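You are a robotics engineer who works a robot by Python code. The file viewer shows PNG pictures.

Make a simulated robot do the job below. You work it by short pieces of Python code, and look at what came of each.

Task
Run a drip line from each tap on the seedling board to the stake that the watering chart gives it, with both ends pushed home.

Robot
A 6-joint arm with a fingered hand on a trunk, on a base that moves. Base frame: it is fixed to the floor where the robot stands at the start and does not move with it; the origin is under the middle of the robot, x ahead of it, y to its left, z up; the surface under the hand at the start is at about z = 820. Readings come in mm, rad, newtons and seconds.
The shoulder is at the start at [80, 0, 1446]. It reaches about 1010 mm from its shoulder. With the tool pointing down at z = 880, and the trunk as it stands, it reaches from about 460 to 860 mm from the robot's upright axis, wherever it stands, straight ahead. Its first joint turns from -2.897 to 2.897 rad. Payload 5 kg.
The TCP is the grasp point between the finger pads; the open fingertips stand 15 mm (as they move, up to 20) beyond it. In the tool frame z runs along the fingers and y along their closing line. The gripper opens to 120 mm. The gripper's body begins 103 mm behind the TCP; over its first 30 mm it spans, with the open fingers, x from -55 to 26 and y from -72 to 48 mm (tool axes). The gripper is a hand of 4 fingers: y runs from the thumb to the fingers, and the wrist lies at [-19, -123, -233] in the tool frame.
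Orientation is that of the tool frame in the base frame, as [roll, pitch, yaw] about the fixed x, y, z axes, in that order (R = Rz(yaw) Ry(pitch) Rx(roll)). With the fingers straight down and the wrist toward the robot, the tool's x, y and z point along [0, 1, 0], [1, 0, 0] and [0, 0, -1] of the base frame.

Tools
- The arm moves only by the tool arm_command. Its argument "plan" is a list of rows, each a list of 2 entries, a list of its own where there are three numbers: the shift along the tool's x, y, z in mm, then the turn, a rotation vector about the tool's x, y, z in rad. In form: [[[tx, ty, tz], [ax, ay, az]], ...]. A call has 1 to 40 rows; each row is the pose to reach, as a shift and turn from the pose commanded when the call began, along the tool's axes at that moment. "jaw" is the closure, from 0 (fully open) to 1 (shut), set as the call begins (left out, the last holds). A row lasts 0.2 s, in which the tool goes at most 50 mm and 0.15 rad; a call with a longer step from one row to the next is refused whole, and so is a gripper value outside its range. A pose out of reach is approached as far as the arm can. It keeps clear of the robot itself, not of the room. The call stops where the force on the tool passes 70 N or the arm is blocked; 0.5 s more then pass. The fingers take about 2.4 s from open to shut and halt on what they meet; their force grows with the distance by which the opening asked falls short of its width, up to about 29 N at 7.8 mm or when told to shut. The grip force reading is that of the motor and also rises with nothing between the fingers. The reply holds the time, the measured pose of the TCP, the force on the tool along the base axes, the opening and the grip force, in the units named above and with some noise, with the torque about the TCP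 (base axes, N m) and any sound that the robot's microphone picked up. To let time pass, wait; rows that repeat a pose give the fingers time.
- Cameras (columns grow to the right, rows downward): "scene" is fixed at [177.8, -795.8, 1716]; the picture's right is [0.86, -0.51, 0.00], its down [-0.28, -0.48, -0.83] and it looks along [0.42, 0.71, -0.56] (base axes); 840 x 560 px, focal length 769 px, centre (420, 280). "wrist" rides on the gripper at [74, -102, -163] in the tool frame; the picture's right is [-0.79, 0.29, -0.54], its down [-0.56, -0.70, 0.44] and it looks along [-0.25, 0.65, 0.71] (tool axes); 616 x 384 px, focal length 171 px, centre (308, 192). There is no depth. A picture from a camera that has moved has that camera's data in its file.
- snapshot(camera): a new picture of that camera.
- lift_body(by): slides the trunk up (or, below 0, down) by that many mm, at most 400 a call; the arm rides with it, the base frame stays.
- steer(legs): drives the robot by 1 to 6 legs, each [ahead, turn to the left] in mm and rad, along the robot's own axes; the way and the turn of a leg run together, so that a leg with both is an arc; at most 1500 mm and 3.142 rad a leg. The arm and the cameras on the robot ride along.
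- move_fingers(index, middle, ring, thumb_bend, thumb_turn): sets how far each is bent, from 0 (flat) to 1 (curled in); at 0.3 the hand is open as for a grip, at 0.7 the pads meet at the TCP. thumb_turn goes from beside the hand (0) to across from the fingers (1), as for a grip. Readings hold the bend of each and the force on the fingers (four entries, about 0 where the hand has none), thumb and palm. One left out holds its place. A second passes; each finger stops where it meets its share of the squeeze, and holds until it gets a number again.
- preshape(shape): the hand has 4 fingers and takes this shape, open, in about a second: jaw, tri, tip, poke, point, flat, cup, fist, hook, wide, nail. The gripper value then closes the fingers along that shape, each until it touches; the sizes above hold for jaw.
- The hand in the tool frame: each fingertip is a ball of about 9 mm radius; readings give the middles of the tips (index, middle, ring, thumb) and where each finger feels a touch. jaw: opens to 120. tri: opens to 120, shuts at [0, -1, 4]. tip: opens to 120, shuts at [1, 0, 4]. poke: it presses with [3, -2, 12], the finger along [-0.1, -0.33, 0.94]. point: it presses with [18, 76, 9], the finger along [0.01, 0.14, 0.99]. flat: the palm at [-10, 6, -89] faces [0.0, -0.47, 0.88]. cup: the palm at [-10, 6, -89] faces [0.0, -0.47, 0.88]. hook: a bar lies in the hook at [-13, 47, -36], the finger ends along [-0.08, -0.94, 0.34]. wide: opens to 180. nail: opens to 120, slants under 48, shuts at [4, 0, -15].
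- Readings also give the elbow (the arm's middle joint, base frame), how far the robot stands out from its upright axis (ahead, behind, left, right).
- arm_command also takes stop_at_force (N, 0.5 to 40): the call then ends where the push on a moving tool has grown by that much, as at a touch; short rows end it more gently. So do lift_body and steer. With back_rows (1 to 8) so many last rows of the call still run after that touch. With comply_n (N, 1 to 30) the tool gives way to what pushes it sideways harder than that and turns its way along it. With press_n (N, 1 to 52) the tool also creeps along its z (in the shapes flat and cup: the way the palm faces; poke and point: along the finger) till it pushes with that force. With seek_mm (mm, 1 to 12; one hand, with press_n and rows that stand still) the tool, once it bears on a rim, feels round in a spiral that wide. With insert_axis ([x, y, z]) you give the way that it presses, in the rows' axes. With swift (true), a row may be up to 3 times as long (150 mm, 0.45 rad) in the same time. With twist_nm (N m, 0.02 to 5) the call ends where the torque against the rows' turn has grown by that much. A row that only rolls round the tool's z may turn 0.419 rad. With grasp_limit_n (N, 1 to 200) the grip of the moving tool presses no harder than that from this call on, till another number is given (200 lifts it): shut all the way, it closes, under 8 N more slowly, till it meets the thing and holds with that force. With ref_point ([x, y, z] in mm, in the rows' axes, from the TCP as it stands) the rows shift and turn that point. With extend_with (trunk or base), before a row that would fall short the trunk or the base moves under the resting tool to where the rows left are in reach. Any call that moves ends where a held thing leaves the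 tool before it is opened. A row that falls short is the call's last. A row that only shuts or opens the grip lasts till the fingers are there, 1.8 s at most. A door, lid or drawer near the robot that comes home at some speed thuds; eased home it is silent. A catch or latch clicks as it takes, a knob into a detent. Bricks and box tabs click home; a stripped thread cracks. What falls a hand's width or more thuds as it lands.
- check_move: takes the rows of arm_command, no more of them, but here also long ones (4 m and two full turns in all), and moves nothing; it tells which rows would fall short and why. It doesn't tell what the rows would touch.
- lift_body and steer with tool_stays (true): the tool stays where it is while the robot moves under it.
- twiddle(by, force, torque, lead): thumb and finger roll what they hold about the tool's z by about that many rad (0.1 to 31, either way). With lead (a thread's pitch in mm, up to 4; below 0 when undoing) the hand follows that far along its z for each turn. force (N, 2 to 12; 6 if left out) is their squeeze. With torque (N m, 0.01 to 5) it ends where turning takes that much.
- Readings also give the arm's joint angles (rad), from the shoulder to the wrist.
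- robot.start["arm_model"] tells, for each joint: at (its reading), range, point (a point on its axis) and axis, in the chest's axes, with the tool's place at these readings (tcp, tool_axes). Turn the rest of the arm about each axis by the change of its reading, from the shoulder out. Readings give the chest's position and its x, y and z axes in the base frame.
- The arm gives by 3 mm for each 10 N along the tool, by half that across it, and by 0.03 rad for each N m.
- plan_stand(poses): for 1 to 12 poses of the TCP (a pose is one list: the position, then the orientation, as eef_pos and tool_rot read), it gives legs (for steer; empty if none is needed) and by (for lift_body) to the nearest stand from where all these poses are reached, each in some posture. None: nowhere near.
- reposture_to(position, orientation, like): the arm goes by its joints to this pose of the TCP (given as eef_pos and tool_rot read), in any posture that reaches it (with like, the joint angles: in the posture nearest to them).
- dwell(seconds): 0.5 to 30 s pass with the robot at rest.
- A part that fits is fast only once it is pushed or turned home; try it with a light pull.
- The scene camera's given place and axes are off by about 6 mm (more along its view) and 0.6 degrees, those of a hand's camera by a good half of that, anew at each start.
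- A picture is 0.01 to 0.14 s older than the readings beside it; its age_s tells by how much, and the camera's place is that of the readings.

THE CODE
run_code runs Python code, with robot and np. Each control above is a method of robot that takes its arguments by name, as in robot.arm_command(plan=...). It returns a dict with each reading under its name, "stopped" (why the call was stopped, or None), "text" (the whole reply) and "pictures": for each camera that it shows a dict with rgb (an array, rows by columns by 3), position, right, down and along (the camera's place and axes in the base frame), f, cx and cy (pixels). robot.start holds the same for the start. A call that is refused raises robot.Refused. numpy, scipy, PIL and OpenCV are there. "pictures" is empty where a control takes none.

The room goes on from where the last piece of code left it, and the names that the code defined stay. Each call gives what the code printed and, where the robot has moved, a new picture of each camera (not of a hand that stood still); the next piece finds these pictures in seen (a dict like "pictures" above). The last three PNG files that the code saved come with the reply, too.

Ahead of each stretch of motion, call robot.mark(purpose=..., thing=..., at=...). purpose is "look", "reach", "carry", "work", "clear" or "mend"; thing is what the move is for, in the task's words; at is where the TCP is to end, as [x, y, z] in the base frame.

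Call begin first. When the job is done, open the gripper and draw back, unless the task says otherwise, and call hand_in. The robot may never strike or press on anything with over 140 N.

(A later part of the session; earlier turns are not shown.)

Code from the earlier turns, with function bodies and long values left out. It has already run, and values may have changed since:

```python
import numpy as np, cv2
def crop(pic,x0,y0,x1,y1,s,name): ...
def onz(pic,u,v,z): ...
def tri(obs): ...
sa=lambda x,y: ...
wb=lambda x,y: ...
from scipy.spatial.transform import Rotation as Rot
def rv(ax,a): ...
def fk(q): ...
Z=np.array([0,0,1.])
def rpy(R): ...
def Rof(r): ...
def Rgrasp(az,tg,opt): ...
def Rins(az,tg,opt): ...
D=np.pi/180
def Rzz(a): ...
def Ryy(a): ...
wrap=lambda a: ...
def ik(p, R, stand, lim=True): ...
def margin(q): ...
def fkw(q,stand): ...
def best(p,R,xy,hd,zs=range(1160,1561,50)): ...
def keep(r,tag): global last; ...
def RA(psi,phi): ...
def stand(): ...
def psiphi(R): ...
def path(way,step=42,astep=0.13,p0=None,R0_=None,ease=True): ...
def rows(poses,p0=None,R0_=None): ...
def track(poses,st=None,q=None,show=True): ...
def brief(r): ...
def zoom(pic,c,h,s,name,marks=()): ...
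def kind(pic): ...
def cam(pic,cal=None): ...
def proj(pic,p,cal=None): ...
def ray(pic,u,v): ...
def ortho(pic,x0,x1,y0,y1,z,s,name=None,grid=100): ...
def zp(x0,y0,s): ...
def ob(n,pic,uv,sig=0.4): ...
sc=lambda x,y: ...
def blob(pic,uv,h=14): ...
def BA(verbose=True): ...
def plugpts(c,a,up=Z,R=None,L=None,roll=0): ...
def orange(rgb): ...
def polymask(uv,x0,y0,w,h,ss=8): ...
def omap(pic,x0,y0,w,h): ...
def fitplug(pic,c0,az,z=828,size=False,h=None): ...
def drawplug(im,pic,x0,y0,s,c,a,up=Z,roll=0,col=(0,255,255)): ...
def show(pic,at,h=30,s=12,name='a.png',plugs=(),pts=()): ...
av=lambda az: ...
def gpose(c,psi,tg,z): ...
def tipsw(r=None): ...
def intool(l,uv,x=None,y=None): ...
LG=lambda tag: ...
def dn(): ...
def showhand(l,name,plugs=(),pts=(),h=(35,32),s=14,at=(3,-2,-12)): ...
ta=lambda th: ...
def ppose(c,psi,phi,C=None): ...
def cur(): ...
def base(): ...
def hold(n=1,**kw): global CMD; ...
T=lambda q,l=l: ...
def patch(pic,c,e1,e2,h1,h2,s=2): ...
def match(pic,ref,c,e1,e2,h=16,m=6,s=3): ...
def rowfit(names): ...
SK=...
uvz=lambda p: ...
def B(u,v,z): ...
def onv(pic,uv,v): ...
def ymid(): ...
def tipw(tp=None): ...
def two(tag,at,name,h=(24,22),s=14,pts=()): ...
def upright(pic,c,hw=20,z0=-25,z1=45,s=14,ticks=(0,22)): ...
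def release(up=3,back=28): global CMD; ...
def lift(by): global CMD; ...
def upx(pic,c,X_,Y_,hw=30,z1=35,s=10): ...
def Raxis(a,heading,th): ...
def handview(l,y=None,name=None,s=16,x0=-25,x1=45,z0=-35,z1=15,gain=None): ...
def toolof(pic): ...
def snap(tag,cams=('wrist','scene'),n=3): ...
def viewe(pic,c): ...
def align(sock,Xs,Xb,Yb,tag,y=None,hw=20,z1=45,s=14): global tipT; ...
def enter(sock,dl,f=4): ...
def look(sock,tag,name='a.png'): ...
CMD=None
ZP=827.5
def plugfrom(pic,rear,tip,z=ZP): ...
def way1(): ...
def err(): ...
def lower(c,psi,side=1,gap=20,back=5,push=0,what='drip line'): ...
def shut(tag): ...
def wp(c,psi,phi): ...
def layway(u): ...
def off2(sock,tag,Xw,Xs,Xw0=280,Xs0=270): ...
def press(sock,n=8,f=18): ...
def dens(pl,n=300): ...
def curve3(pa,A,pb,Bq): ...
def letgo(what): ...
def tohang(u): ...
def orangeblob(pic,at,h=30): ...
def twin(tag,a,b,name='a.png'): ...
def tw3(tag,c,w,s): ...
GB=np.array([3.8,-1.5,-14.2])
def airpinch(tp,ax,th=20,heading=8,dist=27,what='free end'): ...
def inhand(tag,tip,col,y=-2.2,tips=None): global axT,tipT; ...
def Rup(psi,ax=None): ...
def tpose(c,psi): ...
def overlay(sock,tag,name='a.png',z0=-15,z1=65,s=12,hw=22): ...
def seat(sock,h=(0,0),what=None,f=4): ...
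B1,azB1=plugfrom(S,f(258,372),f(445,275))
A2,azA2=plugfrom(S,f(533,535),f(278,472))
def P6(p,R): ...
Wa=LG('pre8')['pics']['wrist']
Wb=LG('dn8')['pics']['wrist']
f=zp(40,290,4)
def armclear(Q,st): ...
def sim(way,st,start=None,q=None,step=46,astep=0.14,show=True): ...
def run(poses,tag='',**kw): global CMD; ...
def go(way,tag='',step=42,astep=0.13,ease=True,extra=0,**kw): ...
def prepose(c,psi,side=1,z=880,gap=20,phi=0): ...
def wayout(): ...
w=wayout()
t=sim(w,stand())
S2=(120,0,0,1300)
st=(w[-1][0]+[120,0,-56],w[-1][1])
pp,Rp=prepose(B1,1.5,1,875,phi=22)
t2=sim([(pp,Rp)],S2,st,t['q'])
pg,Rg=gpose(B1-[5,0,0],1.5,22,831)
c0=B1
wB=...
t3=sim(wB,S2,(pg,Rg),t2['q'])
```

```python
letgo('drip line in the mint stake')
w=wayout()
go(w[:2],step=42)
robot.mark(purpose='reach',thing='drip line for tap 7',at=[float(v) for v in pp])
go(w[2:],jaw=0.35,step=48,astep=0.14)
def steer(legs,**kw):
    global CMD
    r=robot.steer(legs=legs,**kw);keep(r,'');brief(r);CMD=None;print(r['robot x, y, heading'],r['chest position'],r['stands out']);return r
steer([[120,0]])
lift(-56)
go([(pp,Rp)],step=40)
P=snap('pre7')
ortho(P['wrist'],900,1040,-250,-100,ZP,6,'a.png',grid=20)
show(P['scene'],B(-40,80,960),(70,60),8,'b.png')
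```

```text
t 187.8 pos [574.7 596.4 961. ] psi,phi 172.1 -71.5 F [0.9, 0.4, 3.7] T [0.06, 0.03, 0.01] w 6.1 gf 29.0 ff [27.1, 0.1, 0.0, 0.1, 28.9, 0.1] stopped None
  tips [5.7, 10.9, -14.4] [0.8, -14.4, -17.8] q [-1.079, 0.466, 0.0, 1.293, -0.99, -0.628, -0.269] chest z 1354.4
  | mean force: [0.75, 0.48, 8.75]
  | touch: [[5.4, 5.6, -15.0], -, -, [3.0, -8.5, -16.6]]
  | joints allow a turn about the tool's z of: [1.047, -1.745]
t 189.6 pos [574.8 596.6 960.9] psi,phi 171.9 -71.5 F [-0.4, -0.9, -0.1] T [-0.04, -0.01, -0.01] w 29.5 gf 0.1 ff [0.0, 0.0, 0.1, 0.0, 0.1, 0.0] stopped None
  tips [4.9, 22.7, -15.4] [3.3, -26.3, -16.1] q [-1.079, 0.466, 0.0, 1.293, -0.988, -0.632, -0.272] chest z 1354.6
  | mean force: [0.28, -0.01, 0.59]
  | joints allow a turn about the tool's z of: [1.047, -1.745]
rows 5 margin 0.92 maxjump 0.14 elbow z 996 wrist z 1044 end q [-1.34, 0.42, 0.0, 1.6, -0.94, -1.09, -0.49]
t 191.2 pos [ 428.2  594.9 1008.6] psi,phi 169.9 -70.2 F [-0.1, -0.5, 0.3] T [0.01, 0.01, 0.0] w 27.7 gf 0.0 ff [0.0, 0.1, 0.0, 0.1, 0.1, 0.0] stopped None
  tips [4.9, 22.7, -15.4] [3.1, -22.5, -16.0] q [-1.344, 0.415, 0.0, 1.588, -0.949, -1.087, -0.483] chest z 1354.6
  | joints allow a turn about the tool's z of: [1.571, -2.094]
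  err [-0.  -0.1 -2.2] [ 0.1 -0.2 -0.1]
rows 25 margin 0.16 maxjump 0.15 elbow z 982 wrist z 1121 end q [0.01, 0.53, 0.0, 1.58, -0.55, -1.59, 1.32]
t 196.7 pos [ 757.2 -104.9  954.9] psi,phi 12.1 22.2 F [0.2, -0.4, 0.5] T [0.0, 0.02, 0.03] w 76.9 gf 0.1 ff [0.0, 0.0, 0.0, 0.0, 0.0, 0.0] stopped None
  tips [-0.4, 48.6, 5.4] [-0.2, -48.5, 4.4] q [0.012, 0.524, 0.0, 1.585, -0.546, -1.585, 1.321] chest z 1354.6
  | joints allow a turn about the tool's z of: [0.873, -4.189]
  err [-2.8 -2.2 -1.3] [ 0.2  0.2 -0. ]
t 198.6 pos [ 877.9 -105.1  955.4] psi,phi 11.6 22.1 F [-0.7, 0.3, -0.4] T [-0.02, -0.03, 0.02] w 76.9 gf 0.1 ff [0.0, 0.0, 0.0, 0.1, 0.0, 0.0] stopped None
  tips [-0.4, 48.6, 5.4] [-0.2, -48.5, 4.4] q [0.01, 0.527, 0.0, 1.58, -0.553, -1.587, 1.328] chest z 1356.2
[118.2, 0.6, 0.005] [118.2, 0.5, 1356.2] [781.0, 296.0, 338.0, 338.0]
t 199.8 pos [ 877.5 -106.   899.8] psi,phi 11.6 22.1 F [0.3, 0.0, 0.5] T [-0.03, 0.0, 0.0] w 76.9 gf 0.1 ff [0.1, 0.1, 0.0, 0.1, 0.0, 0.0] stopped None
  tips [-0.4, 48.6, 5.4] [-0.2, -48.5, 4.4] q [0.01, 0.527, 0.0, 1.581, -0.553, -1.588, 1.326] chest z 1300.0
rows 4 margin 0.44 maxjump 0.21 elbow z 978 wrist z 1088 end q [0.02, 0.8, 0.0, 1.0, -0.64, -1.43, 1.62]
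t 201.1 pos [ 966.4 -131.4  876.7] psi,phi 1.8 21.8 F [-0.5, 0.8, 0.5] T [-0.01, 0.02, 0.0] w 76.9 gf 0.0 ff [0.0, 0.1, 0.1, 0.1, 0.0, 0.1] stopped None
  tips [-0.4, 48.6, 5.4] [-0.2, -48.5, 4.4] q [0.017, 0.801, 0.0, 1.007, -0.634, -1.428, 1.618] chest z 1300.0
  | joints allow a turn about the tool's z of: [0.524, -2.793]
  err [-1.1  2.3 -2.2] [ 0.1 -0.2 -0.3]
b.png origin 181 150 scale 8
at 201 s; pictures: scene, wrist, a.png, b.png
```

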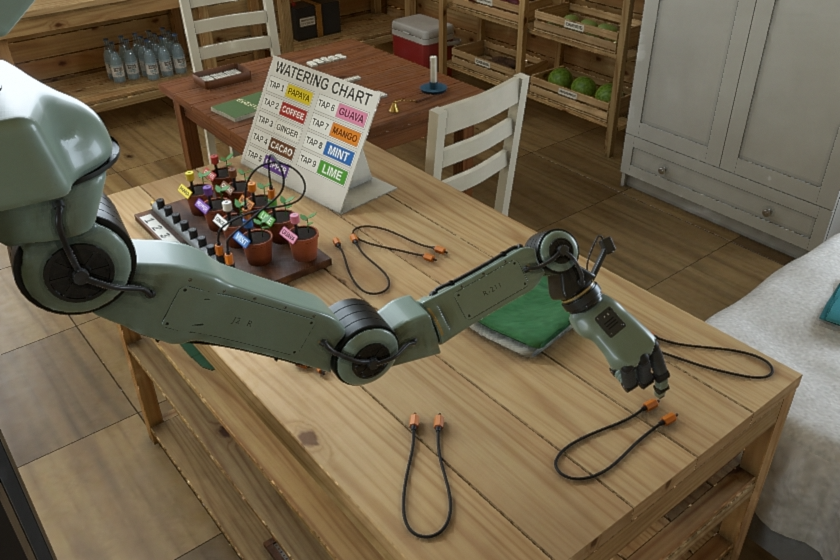

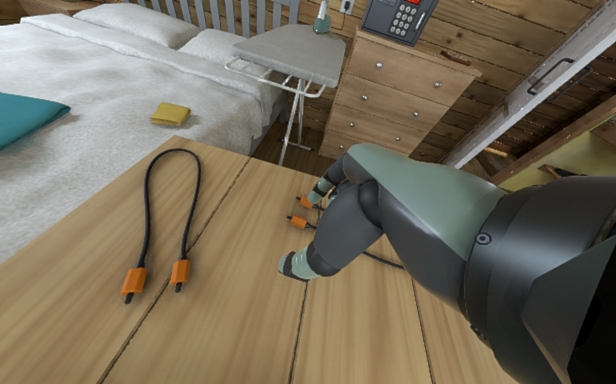

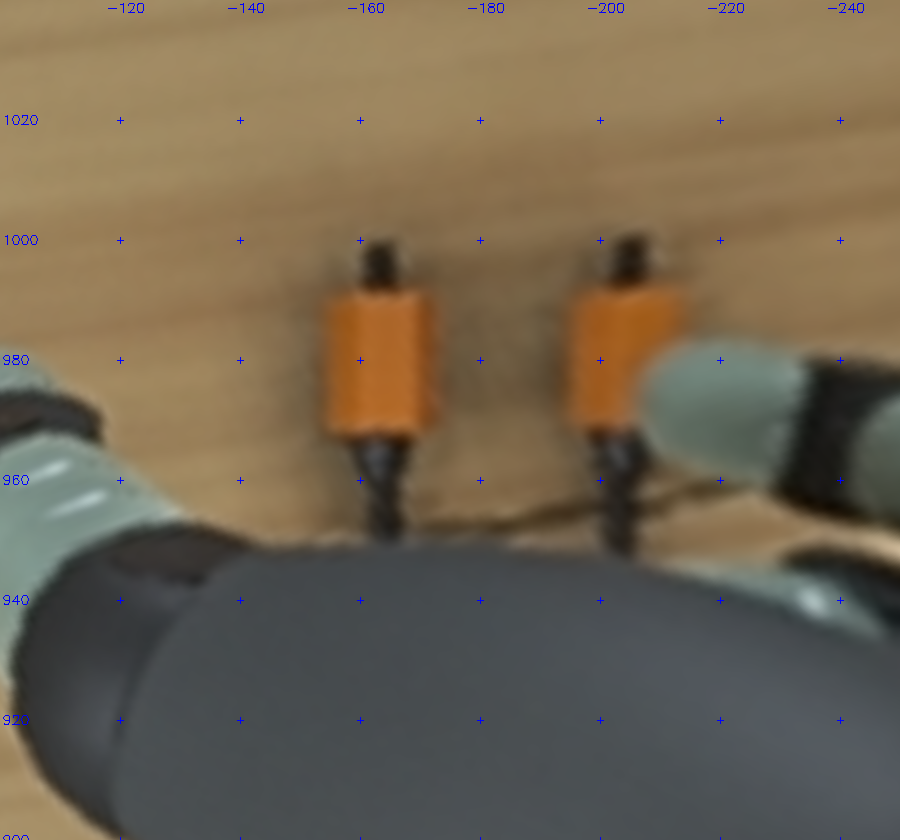

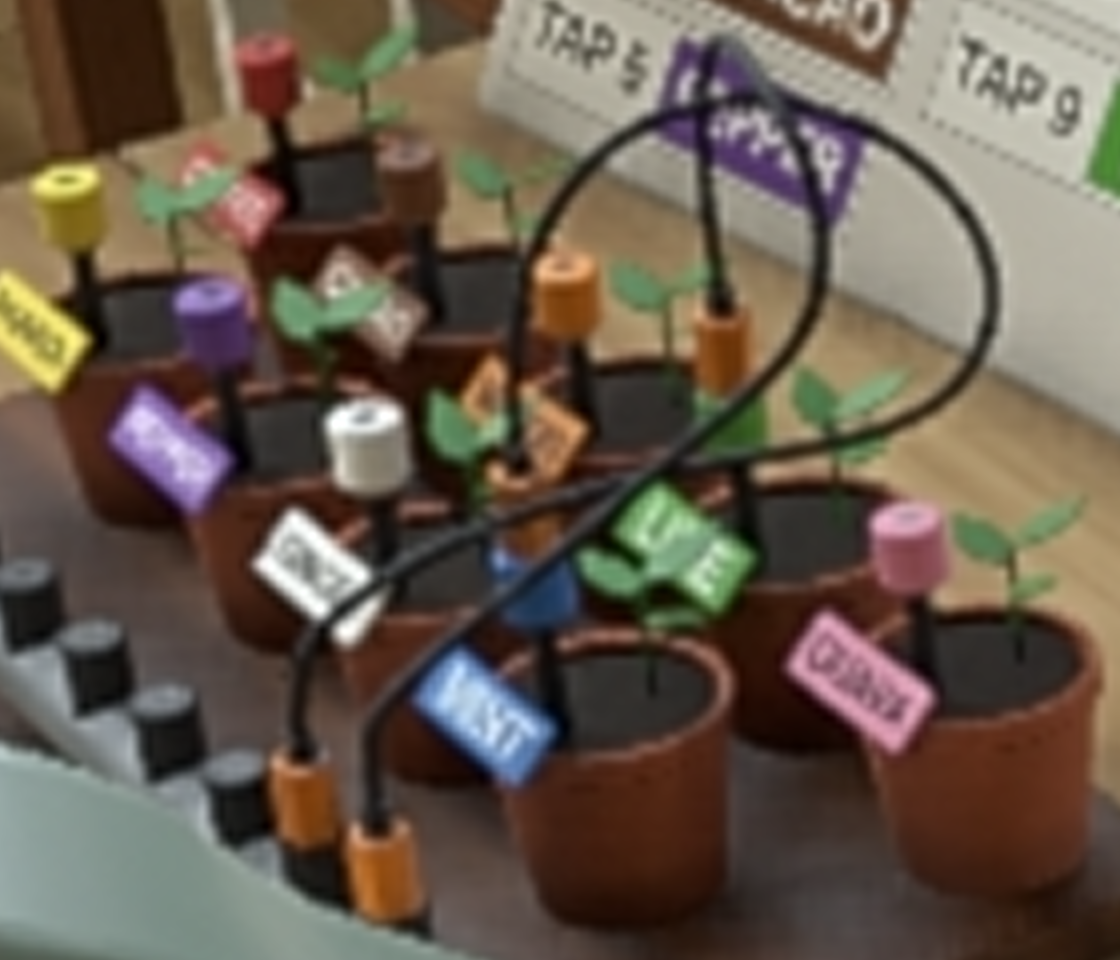

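```python
def lower(c,psi,side=1,gap=20,back=5,push=0,phi=0,what='drip line'):
    R=RA(psi,phi);e=err()*[0.6,0.6,0.6];a=av(psi);y=R[:,1]
    g=np.array([c[0],c[1],831.])-back*a
    pn=g-R@[3.8,-2,-15.7]-e            # nails on the table
    robot.mark(purpose='reach',thing=what,at=[float(v) for v in pn])
    tp=np.array([0.5,47.5,4.4] if side>=0 else [0.5,-48.6,4.4])
    t1=np.array([c[0],c[1],835.])-2*a
    pg=t1+y*side*gap-R@tp-e
    pe=t1+y*(tp[1]+2+side*push)-R@tp-e
    if side: go([(pg+16*Z,R),(pg+1*Z,R),(pg*0.7+pe*0.3,R),(pe,R)],step=14)
    h=pe[2]-pn[2];e2=err()*[1,1,0]*0.5
    ps=[(pe+(pn-pe)*[1,1,0]*k-e2*k,R) for k in(0.3,0.7)]+[(pn-e2+Z*d,R) for d in np.linspace(h-5,-4,int(h/5)+1)]
    r=run(ps,jaw=0.78,stop_at_force=3)
    print(tipsw()[[0,3]])
B1=np.array([979,-163.5,ZP])
lower(B1,1.5,phi=22,gap=20.3,what='drip line for tap 7')
P=snap('dn7');handview(LG('dn7'),y=-2,name='a.png')
ortho(P['wrist'],900,1040,-250,-100,ZP,6,'b.png',grid=20)
```

```text
rows 6 margin 0.60 maxjump 0.05 elbow z 1047 wrist z 1048 end q [0.07, 0.82, 0.0, 0.85, -0.64, -1.29, 1.67]
t 202.5 pos [ 973.9 -165.8  838. ] psi,phi 1.8 21.9 F [0.5, -0.3, -1.0] T [-0.01, 0.0, 0.05] w 76.9 gf 0.0 ff [0.0, 0.1, 0.0, 0.0, 0.0, 0.0] stopped None
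  tips [-0.4, 48.6, 5.4] [-0.2, -48.5, 4.4] q [0.068, 0.822, 0.0, 0.85, -0.634, -1.286, 1.66] chest z 1300.0
  | joints allow a turn about the tool's z of: [0.349, -2.443]
  err [-0.   0.1 -0.8] [ 0.1 -0.1 -0.3]
rows 7 margin 0.70 maxjump 0.02 elbow z 1053 wrist z 1020 end q [0.07, 0.84, 0.0, 0.74, -0.66, -1.21, 1.73]
t 206.2 pos [ 976.6 -164.2  814.4] psi,phi 1.9 22.1 F [0.2, -0.6, 1.6] T [-0.01, -0.03, -0.02] w 26.5 gf 0.1 ff [0.0, 0.0, 0.0, 0.0, 0.9, 0.0] stopped stopped in row 7: the force on the tool changed by as much as was asked; the commanded pose now lies on the row's line, as far along as the tool got
  tips [4.1, 22.7, -14.9] [3.2, -23.3, -16.5] q [0.068, 0.838, 0.0, 0.75, -0.651, -1.216, 1.716] chest z 1300.0
  | touch: [-, -, -, [-2.6, -18.3, -6.9]]
  | joints allow a turn about the tool's z of: [0.175, -2.443]
  | stopped in row 7: the force on the tool changed by as much as was asked; the commanded pose now lies on the row's line, as far along as the tool got
[[ 975.5 -187.   829.7]
 [ 972.6 -141.   830.9]]
hand view y -2 x=X/16+-25 z=Y/16+-35
at 206 s; pictures: scene, wrist, a.png, b.png
```

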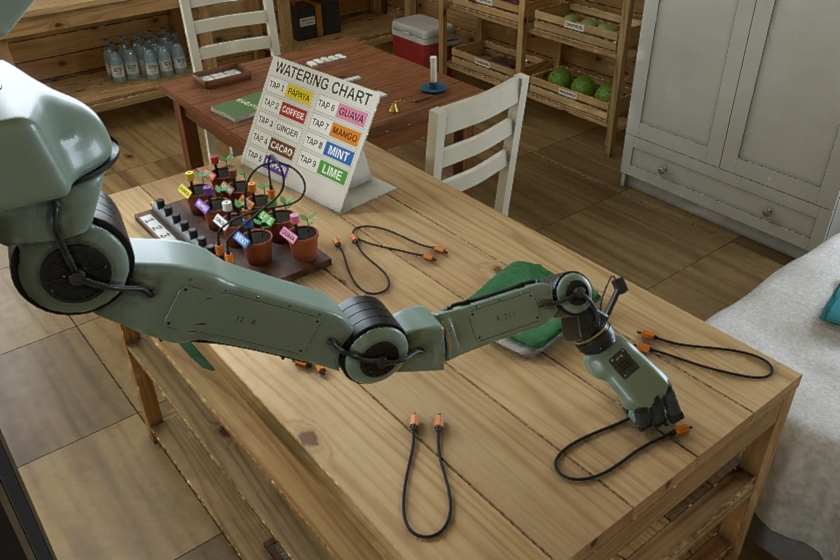

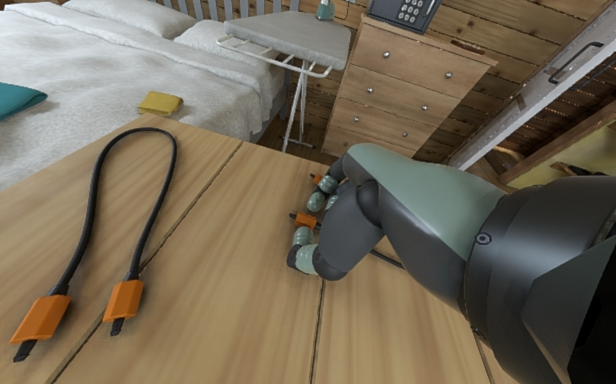

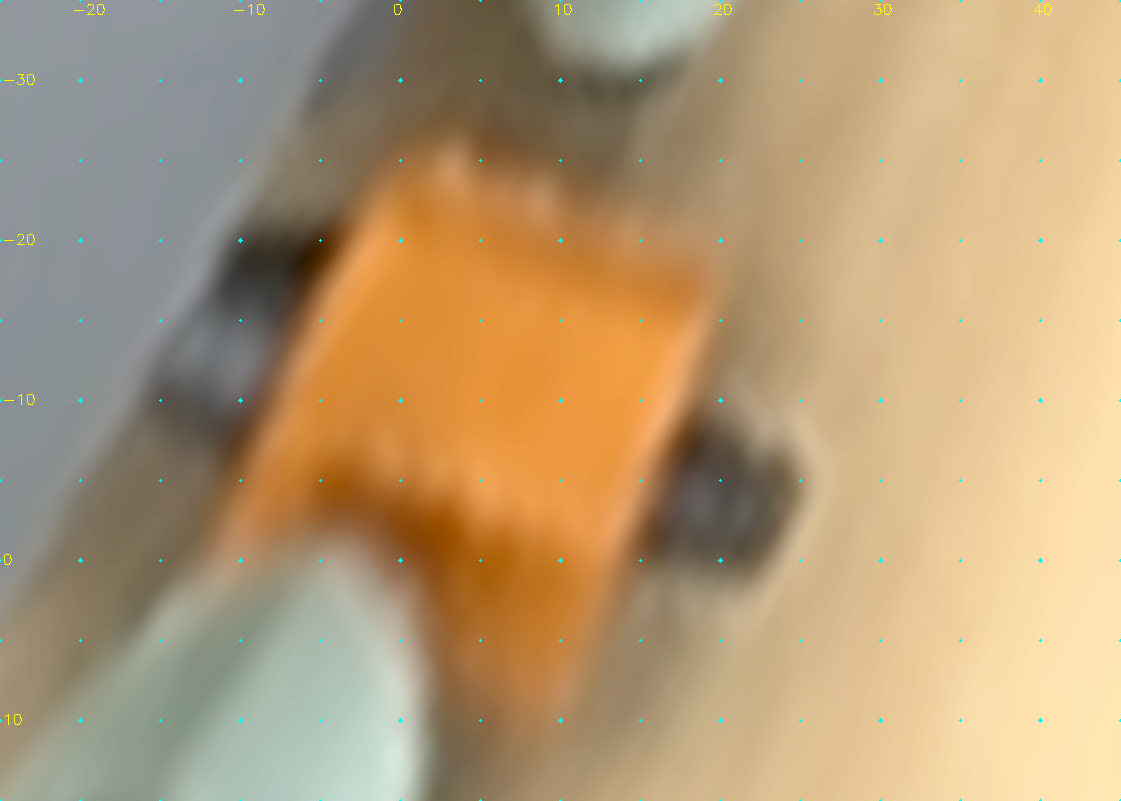

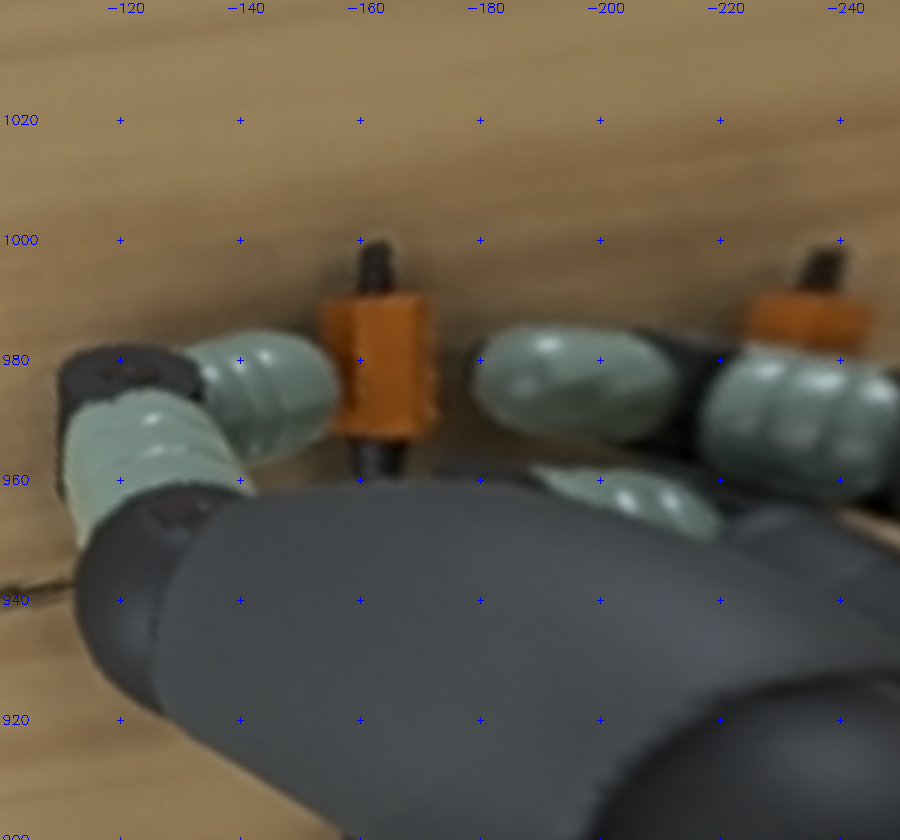

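```python
def grab(tag,shift=(0,0,0)):
    p0,Rc=cur();p1=p0+np.array(shift,float)
    run([(p1,Rc)]*2,jaw=1,grasp_limit_n=5,press_n=3,insert_axis=dn())
    if min(last['finger forces'][0],last['finger forces'][4])<2: hold(1,jaw=1,grasp_limit_n=5,press_n=3,insert_axis=dn())
    hold(1,jaw=1,grasp_limit_n=200)
    p0,Rc=cur();go([(p0+10*Z,Rc),(p0+35*Z,Rc)],step=14)
    snap(tag,cams=('wrist',));handview(LG(tag),y=-2.2,name='a.png')
robot.mark(purpose='carry',thing='drip line to tap 7',at=[float(v) for v in layway(-90)[-1][0]])
grab('lf7',(-1.5,0.5,0))
```

```text
rows 2 margin 0.72 maxjump 0.00 elbow z 1056 wrist z 1024 end q [0.07, 0.84, 0.0, 0.75, -0.65, -1.22, 1.71]
t 207.1 pos [ 974.2 -165.5  815. ] psi,phi 1.3 22.0 F [-0.9, 0.2, 1.3] T [-0.02, -0.02, -0.02] w 13.0 gf 2.0 ff [1.0, 0.0, 0.0, 0.0, 2.0, 0.1] stopped None
  tips [5.2, 13.9, -14.1] [3.4, -18.4, -16.5] q [0.066, 0.831, 0.0, 0.763, -0.653, -1.229, 1.719] chest z 1300.0
  | touch: [[3.9, 5.1, -12.6], -, -, [0.3, -10.0, -10.6]]
  | joints allow a turn about the tool's z of: [0.175, -2.443]
t 207.8 pos [ 974.6 -165.3  814.8] psi,phi 1.4 22.1 F [-0.6, 0.3, 1.0] T [0.03, 0.01, -0.02] w 10.2 gf 2.6 ff [3.6, 0.0, 0.0, 0.0, 4.3, 0.0] stopped None
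  tips [5.4, 12.9, -15.0] [2.5, -16.6, -17.1] q [0.066, 0.833, 0.0, 0.759, -0.653, -1.225, 1.723] chest z 1300.0
  | touch: [[3.7, 5.3, -13.2], -, -, [1.9, -9.5, -14.0]]
  | joints allow a turn about the tool's z of: [0.175, -2.443]
t 208.6 pos [ 974.5 -165.4  814.5] psi,phi 1.4 22.1 F [-0.2, 0.4, 0.6] T [-0.01, 0.01, -0.02] w 9.0 gf 12.9 ff [9.6, 0.0, 0.0, 0.0, 10.1, 0.0] stopped None
  tips [6.0, 12.3, -15.4] [2.6, -16.6, -16.9] q [0.066, 0.833, 0.0, 0.759, -0.653, -1.227, 1.721] chest z 1300.0
  | mean force: [-0.05, 0.34, 1.4]
  | touch: [[4.7, 5.8, -14.3], -, -, [3.2, -9.4, -15.6]]
  | joints allow a turn about the tool's z of: [0.175, -2.443]
rows 4 margin 0.70 maxjump 0.04 elbow z 1053 wrist z 1030 end q [0.07, 0.83, 0.0, 0.87, -0.63, -1.31, 1.65]
t 209.8 pos [ 975.2 -163.9  846.6] psi,phi 1.4 22.1 F [-1.0, -0.3, 0.3] T [-0.01, 0.02, -0.01] w 8.5 gf 12.9 ff [9.9, 0.0, 0.1, 0.0, 10.2, 0.1] stopped None
  tips [6.0, 12.3, -15.4] [2.6, -16.6, -16.9] q [0.066, 0.827, 0.0, 0.871, -0.634, -1.311, 1.655] chest z 1300.0
  | touch: [[4.3, 6.0, -14.5], -, -, [2.2, -9.2, -15.5]]
  | joints allow a turn about the tool's z of: [0.349, -2.443]
  err [ 0.7  1.5 -2.9] [0. 0. 0.]
hand view y -2.2 x=X/16+-25 z=Y/16+-35
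at 210 s; pictures: scene, wrist, a.png
```

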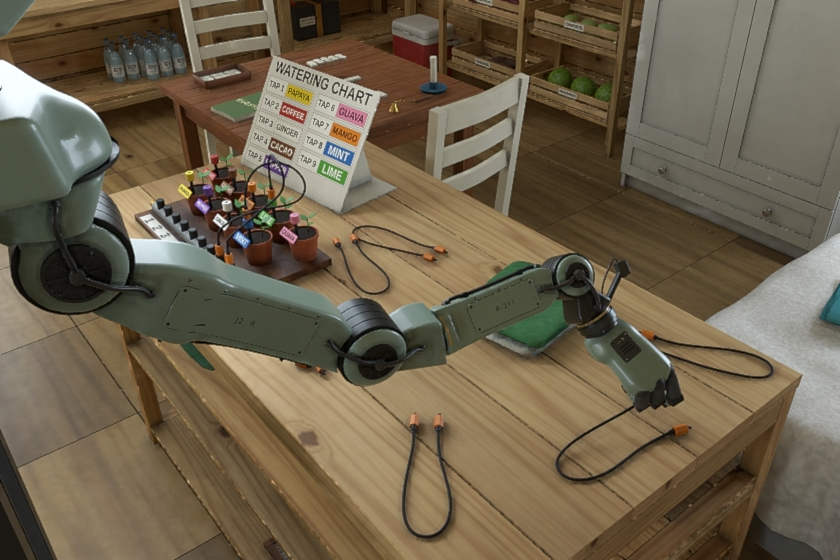

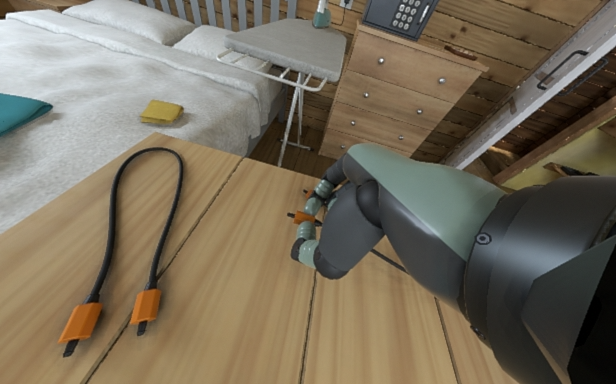

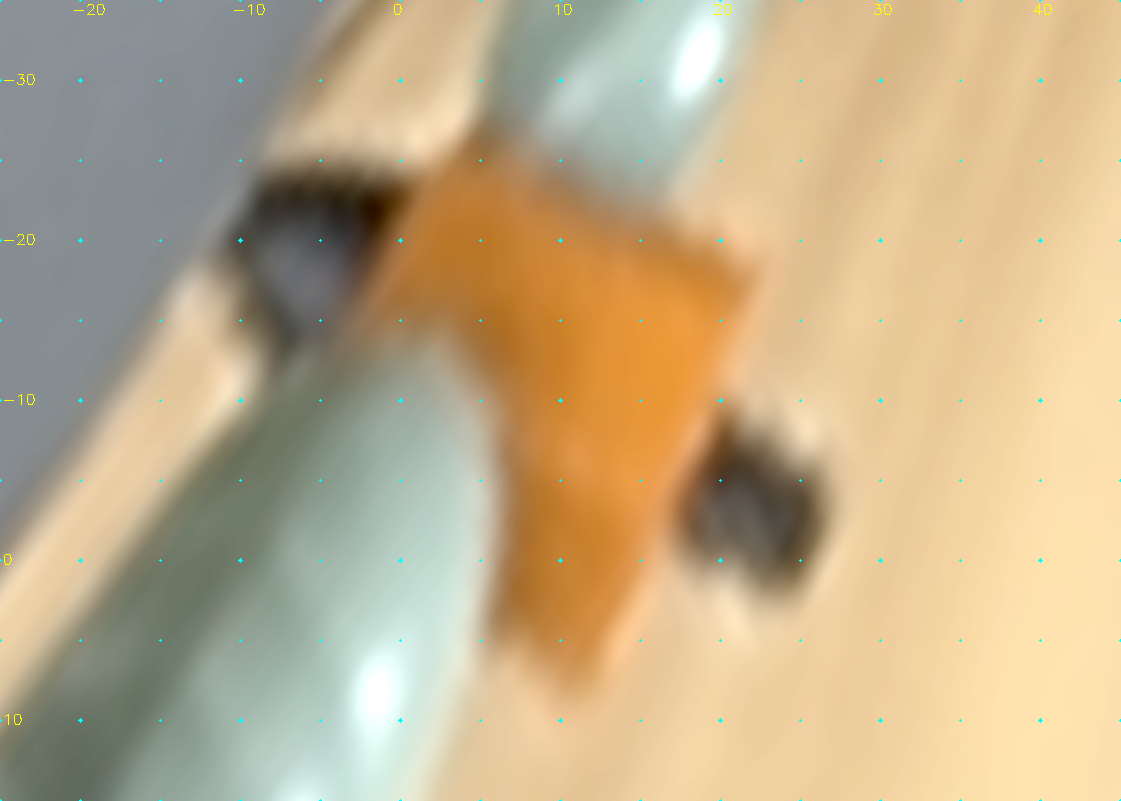

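```python
inhand('lf7',(26,-1.5),(-5,-19.5))
def layway2(u,psi=169):
    T=lambda a,b,c,ps:tpose(B(u+a,b,c-27),ps)
    return [T(-20,-238,1170,194),T(-70,-230,1060,196),T(-75,-200,1038,194),T(-65,-140,1010,186),T(-8,-45,962,psi+3),T(0,0,880.8+27+14,psi)]
p0,Rc=cur();c0=p0+Rc@GB
wB=[ppose(c0+[-30,0,85],15,16,GB),ppose(c0+[-110,40,215],60,-22,GB),tpose([760,40,1150],110),tpose([620,290,1200],150),tpose([470,480,1205],178)]+layway2(-90)
wB[2]=ppose([760,40,1180],110,-58,GB)
t=sim(wB,stand());print(np.round(t['Q'],2)[::3],psiphi(wB[-1][1]))
```

```text
tip [27.4 -5.4 -6.5] collar [ -6.   -0.9 -17.6] axis [0.941, -0.127, 0.313] pitch 18.4 side -7.3 tip-pinch 25.2
rows 45 margin 0.11 maxjump 0.23 elbow z 948 wrist z 995 end q [-1.46, 0.45, 0.0, 1.37, -1.21, -1.04, -0.1]
   clearance 97 [ 362. -162.  978.]
[[ 0.1  0.8  0.   1.  -0.6 -1.4  1.5]
 [ 0.1  0.8  0.   1.3 -0.5 -1.6  0.9]
 [ 0.1  0.9  0.   1.4 -0.5 -1.8  0.5]
 [ 0.   0.9  0.   1.6 -0.6 -1.9 -0. ]
 [-0.1  0.8  0.   1.8 -0.7 -1.9 -0.4]
 [-0.3  0.7  0.   2.1 -0.8 -1.8 -0.8]
 [-0.5  0.6  0.   2.3 -0.8 -1.8 -1.1]
 [-0.8  0.6  0.   2.4 -0.8 -1.7 -1.1]
 [-1.1  0.5  0.   2.5 -0.8 -1.6 -1.2]
 [-1.3  0.6  0.   2.4 -0.7 -1.6 -1.1]
 [-1.5  0.6  0.   2.3 -0.8 -1.6 -1.1]
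 [-1.8  0.6  0.   2.1 -0.9 -1.5 -0.9]
 [-1.8  0.5  0.   1.9 -0.9 -1.2 -0.7]
 [-1.7  0.5  0.   1.6 -1.  -1.1 -0.5]
 [-1.5  0.4  0.   1.5 -1.1 -1.1 -0.2]] (np.float64(169.0), np.float64(-71.74016868654606))
at 210 s; pictures: none, as the robot has not moved
```

```python
def golong(way,step=46,astep=0.14,**kw):
    p0,Rb=base();ps=path(way,step,astep,p0,Rb)
    if len(ps)<=40: return run(ps,**kw)
    for f in(1.04,1.07):
        ps=path(way,min(step*f,49.3),min(astep*f,0.148),p0,Rb)
        if len(ps)<=40: return run(ps,**kw)
    # two calls, parted at a waypoint
    k=max(1,len(way)-6);go(way[:k],step=step,astep=astep,**kw);return go(way[k:],step=step,astep=astep)
golong(wB,jaw=1,grasp_limit_n=200)
snap('ab7',n=4);handview(LG('ab7'),y=-2.2,name='b.png');overlay('tap7','ab7')
```

```text
rows 30 margin 0.11 maxjump 0.23 elbow z 970 wrist z 1085 end q [-1.39, 0.58, 0.0, 2.36, -0.72, -1.59, -1.14]
t 216.3 pos [ 485.7  481.9 1230.4] psi,phi 178.3 -71.7 F [0.6, -0.4, -0.5] T [-0.01, 0.0, 0.04] w 5.6 gf 13.0 ff [24.0, 0.0, 0.0, 0.0, 21.1, 0.0] stopped None
  tips [5.0, 10.5, -13.9] [3.1, -15.2, -16.9] q [-1.389, 0.583, 0.0, 2.361, -0.716, -1.599, -1.145] chest z 1300.0
  | touch: [[3.0, 6.1, -11.3], -, -, [3.1, -7.3, -14.4]]
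  | joints allow a turn about the tool's z of: [2.618, -0.524]
  err [0.8 0.1 1. ] [-0.2  0.  -0.4]
rows 17 margin 0.21 maxjump 0.10 elbow z 947 wrist z 995 end q [-1.46, 0.45, 0.0, 1.37, -1.21, -1.04, -0.1]
t 220.2 pos [497.8 636.4 919.6] psi,phi 169.3 -71.8 F [-0.1, -0.8, -0.1] T [0.01, 0.01, -0.02] w 5.2 gf 13.8 ff [15.9, 0.0, 0.1, 0.1, 14.0, 0.0] stopped None
  tips [7.3, 10.5, -13.8] [4.6, -15.1, -15.3] q [-1.459, 0.443, 0.0, 1.377, -1.203, -1.037, -0.11] chest z 1300.0
  | touch: [[4.5, 4.6, -9.0], -, -, [4.2, -8.8, -10.7]]
  | joints allow a turn about the tool's z of: [1.047, -1.92]
  err [-0.7 -1.3  0.4] [-0.2 -0.  -0.1]
hand view y -2.2 x=X/16+-25 z=Y/16+-35
at 220 s; pictures: scene, wrist, b.png, a.png
```

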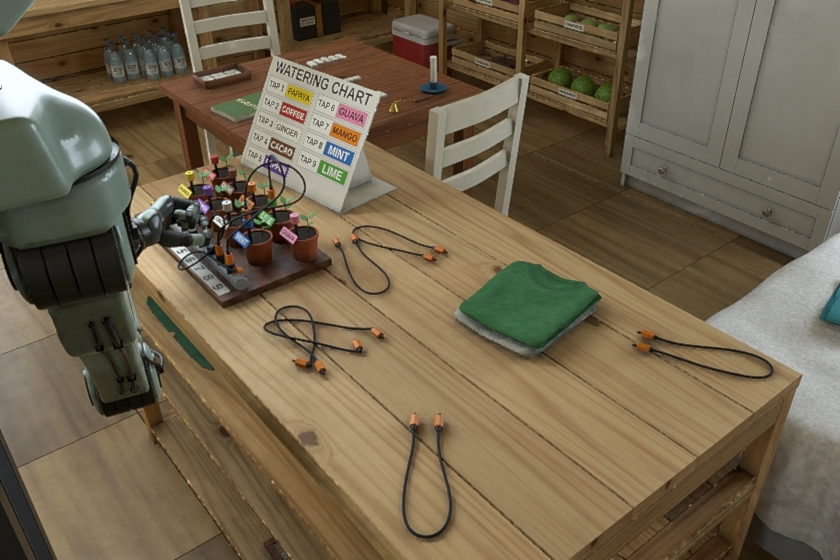

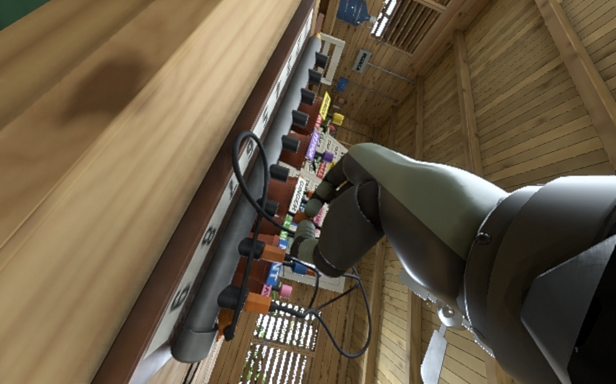

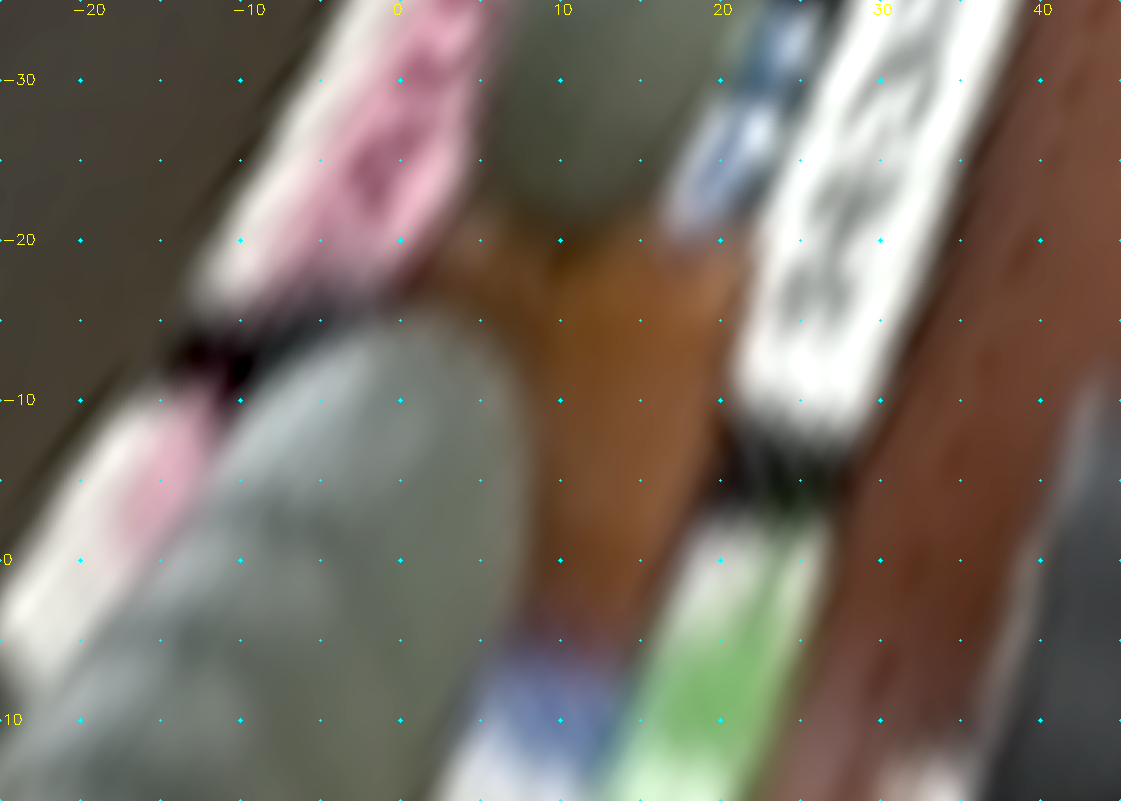

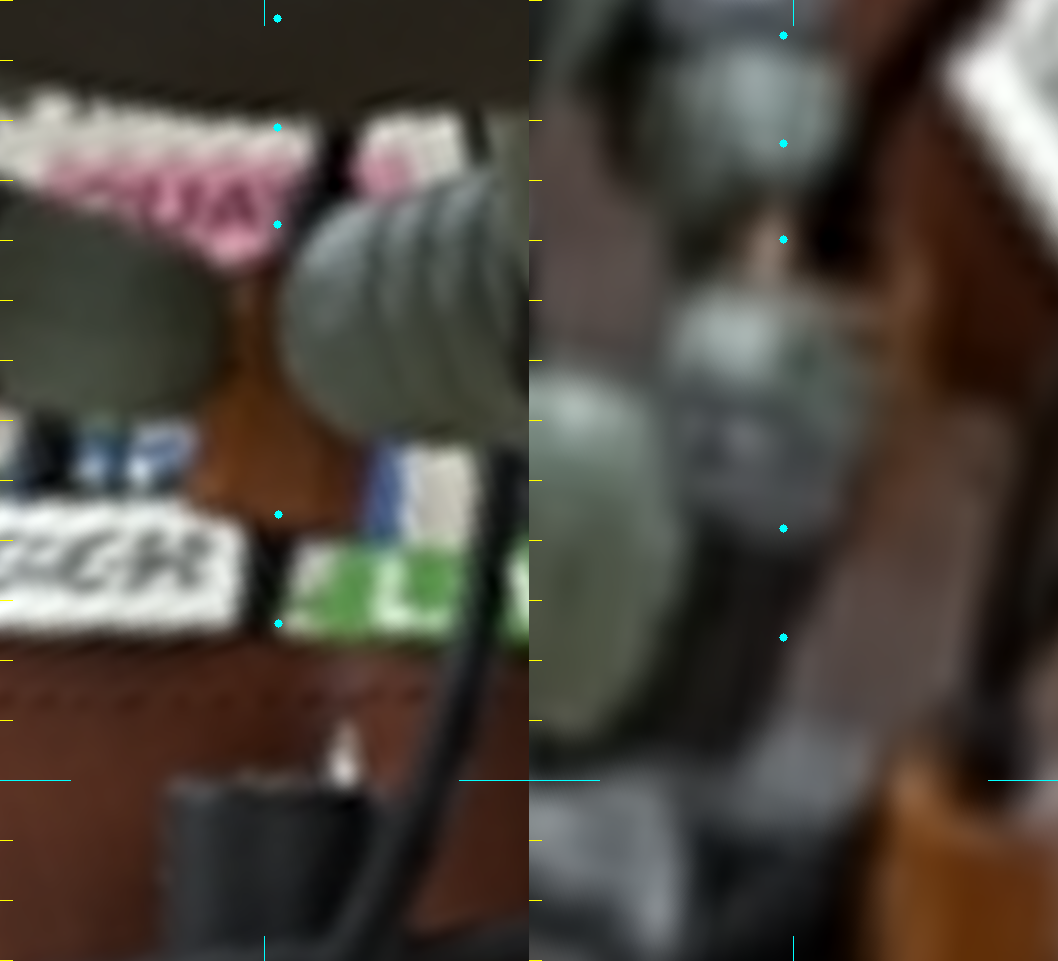

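```python
l=LG('ab7')
zoom(l['pics']['wrist'],(270,245),(110,130),4,'a.png')
zoom(l['pics']['scene'],(222,245),(62,62),9,'b.png')
```

```text
a.png origin 160 115 scale 4
b.png origin 160 183 scale 9
at 220 s; pictures: a.png, b.png
```

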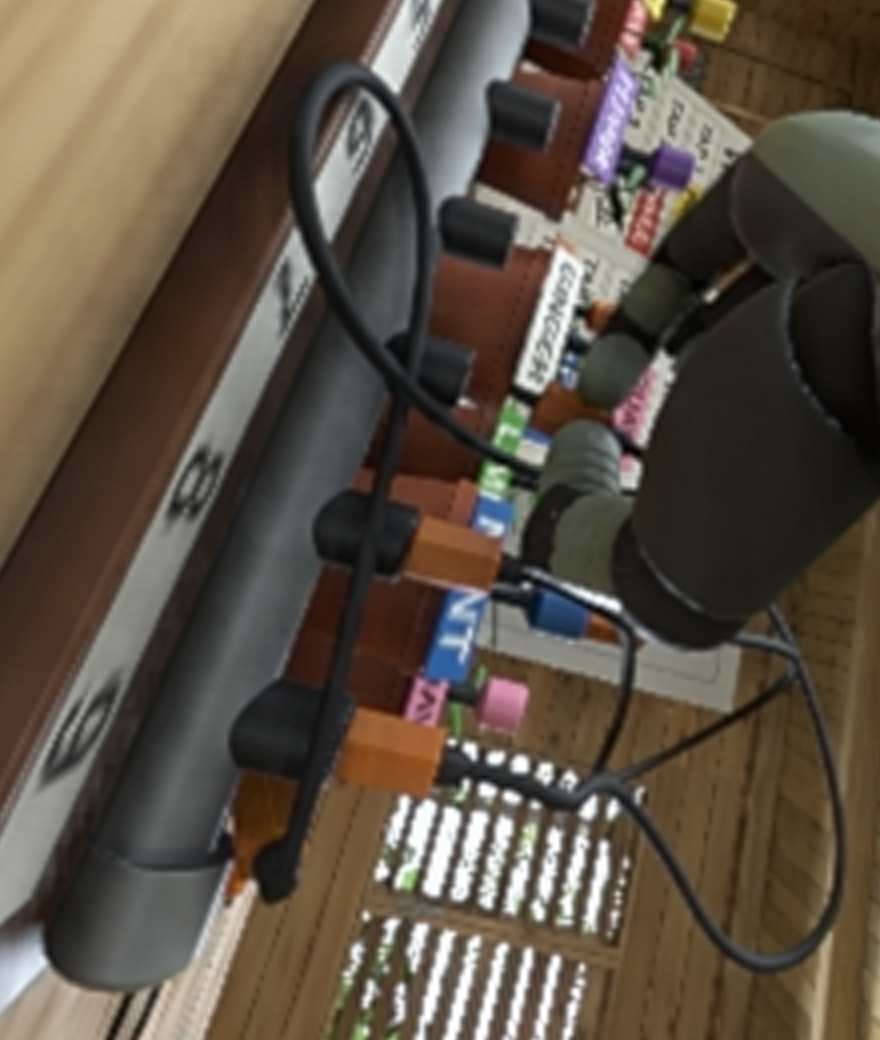

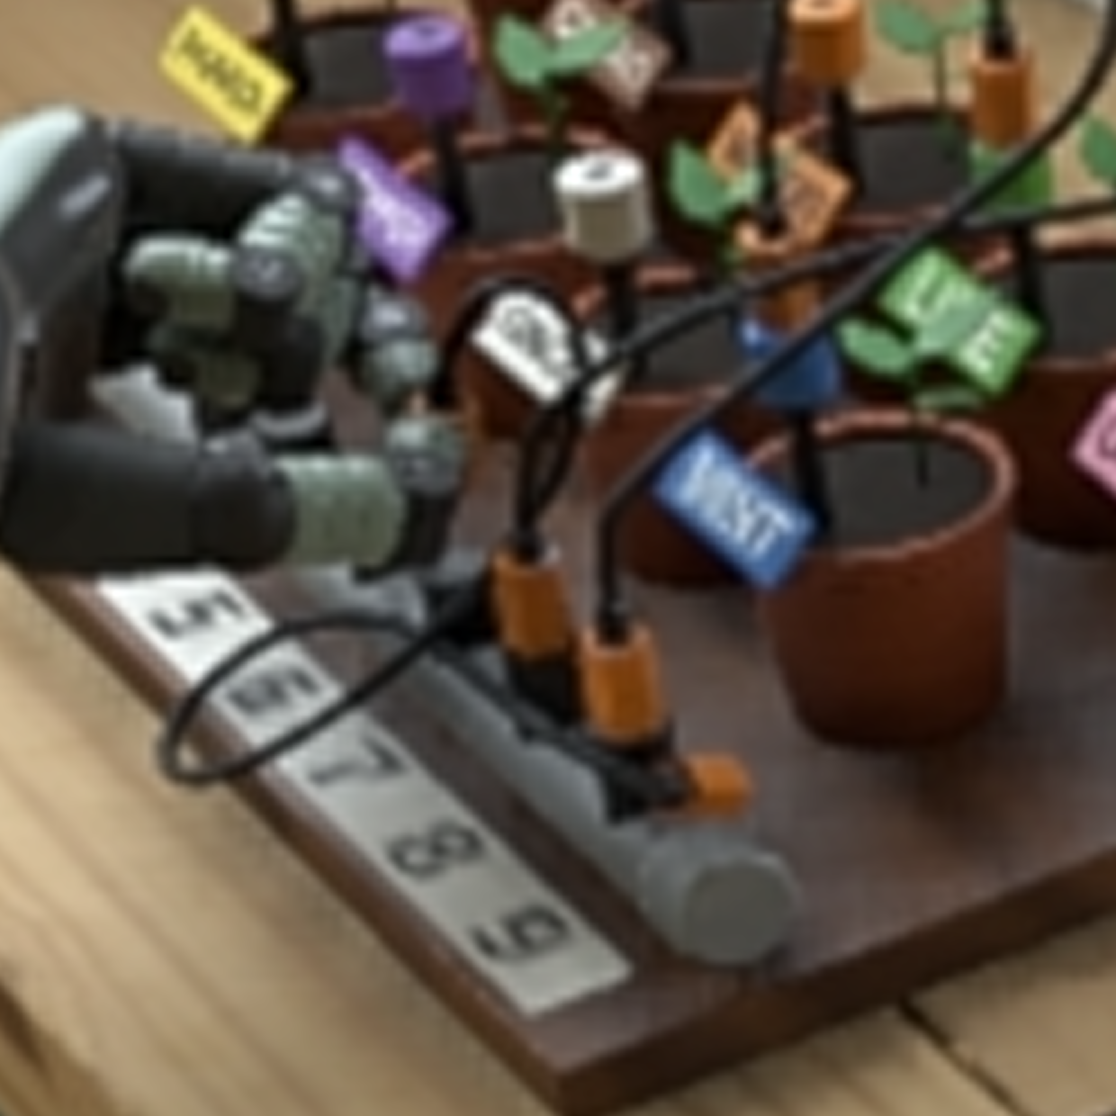

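```python
inhand('ab7',(28,-5.5),(-10,-12.5))
p0,Rc=cur()
w=[(p0-Rc[:,2]*22+14*Z,Rc),wp(B(-85,-95,1010),176,-78),wp(B(-25,-170,1130),188,-84),wp(B(15,-205,1245),194,-86)]
t=sim(w,stand())
robot.mark(purpose='mend',thing='drip line for tap 7, caught beside tap 9',at=[float(v) for v in w[-1][0]])
go(w,step=32,jaw=1,grasp_limit_n=200)
P=snap('fr7',n=1)
zoom(P['scene'],(200,200),(130,130),4,'a.png')
```

```text
tip [29.2 -5.  -9.9] collar [-11.2  -0.7 -10.4] axis [0.994, -0.106, 0.012] pitch 0.7 side -6.1 tip-pinch 23.5
rows 11 margin 0.16 maxjump 0.16 elbow z 928 wrist z 1011 end q [-1.84, 0.5, 0.0, 2.4, -0.95, -1.49, -1.34]
   clearance 170 [  60. -270.  994.]
rows 15 margin 0.16 maxjump 0.11 elbow z 929 wrist z 1006 end q [-1.84, 0.5, 0.0, 2.4, -0.95, -1.49, -1.34]
t 224.0 pos [ 301.6  510.4 1249.4] psi,phi 194.0 -85.7 F [0.4, 0.2, 0.2] T [0.0, 0.02, 0.03] w 5.2 gf 13.0 ff [13.3, 0.0, 0.1, 0.1, 11.4, 0.0] stopped None
  tips [5.1, 10.6, -14.1] [4.6, -15.1, -15.3] q [-1.84, 0.513, 0.0, 2.402, -0.951, -1.499, -1.34] chest z 1300.0
  | touch: [[0.8, 5.2, -9.1], -, -, [3.5, -8.3, -11.9]]
  | joints allow a turn about the tool's z of: [2.967, -0.698]
  err [-0.9  0.   1.2] [0.  0.3 0. ]
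a.png origin 70 70 scale 4
at 224 s; pictures: scene, wrist, a.png
```

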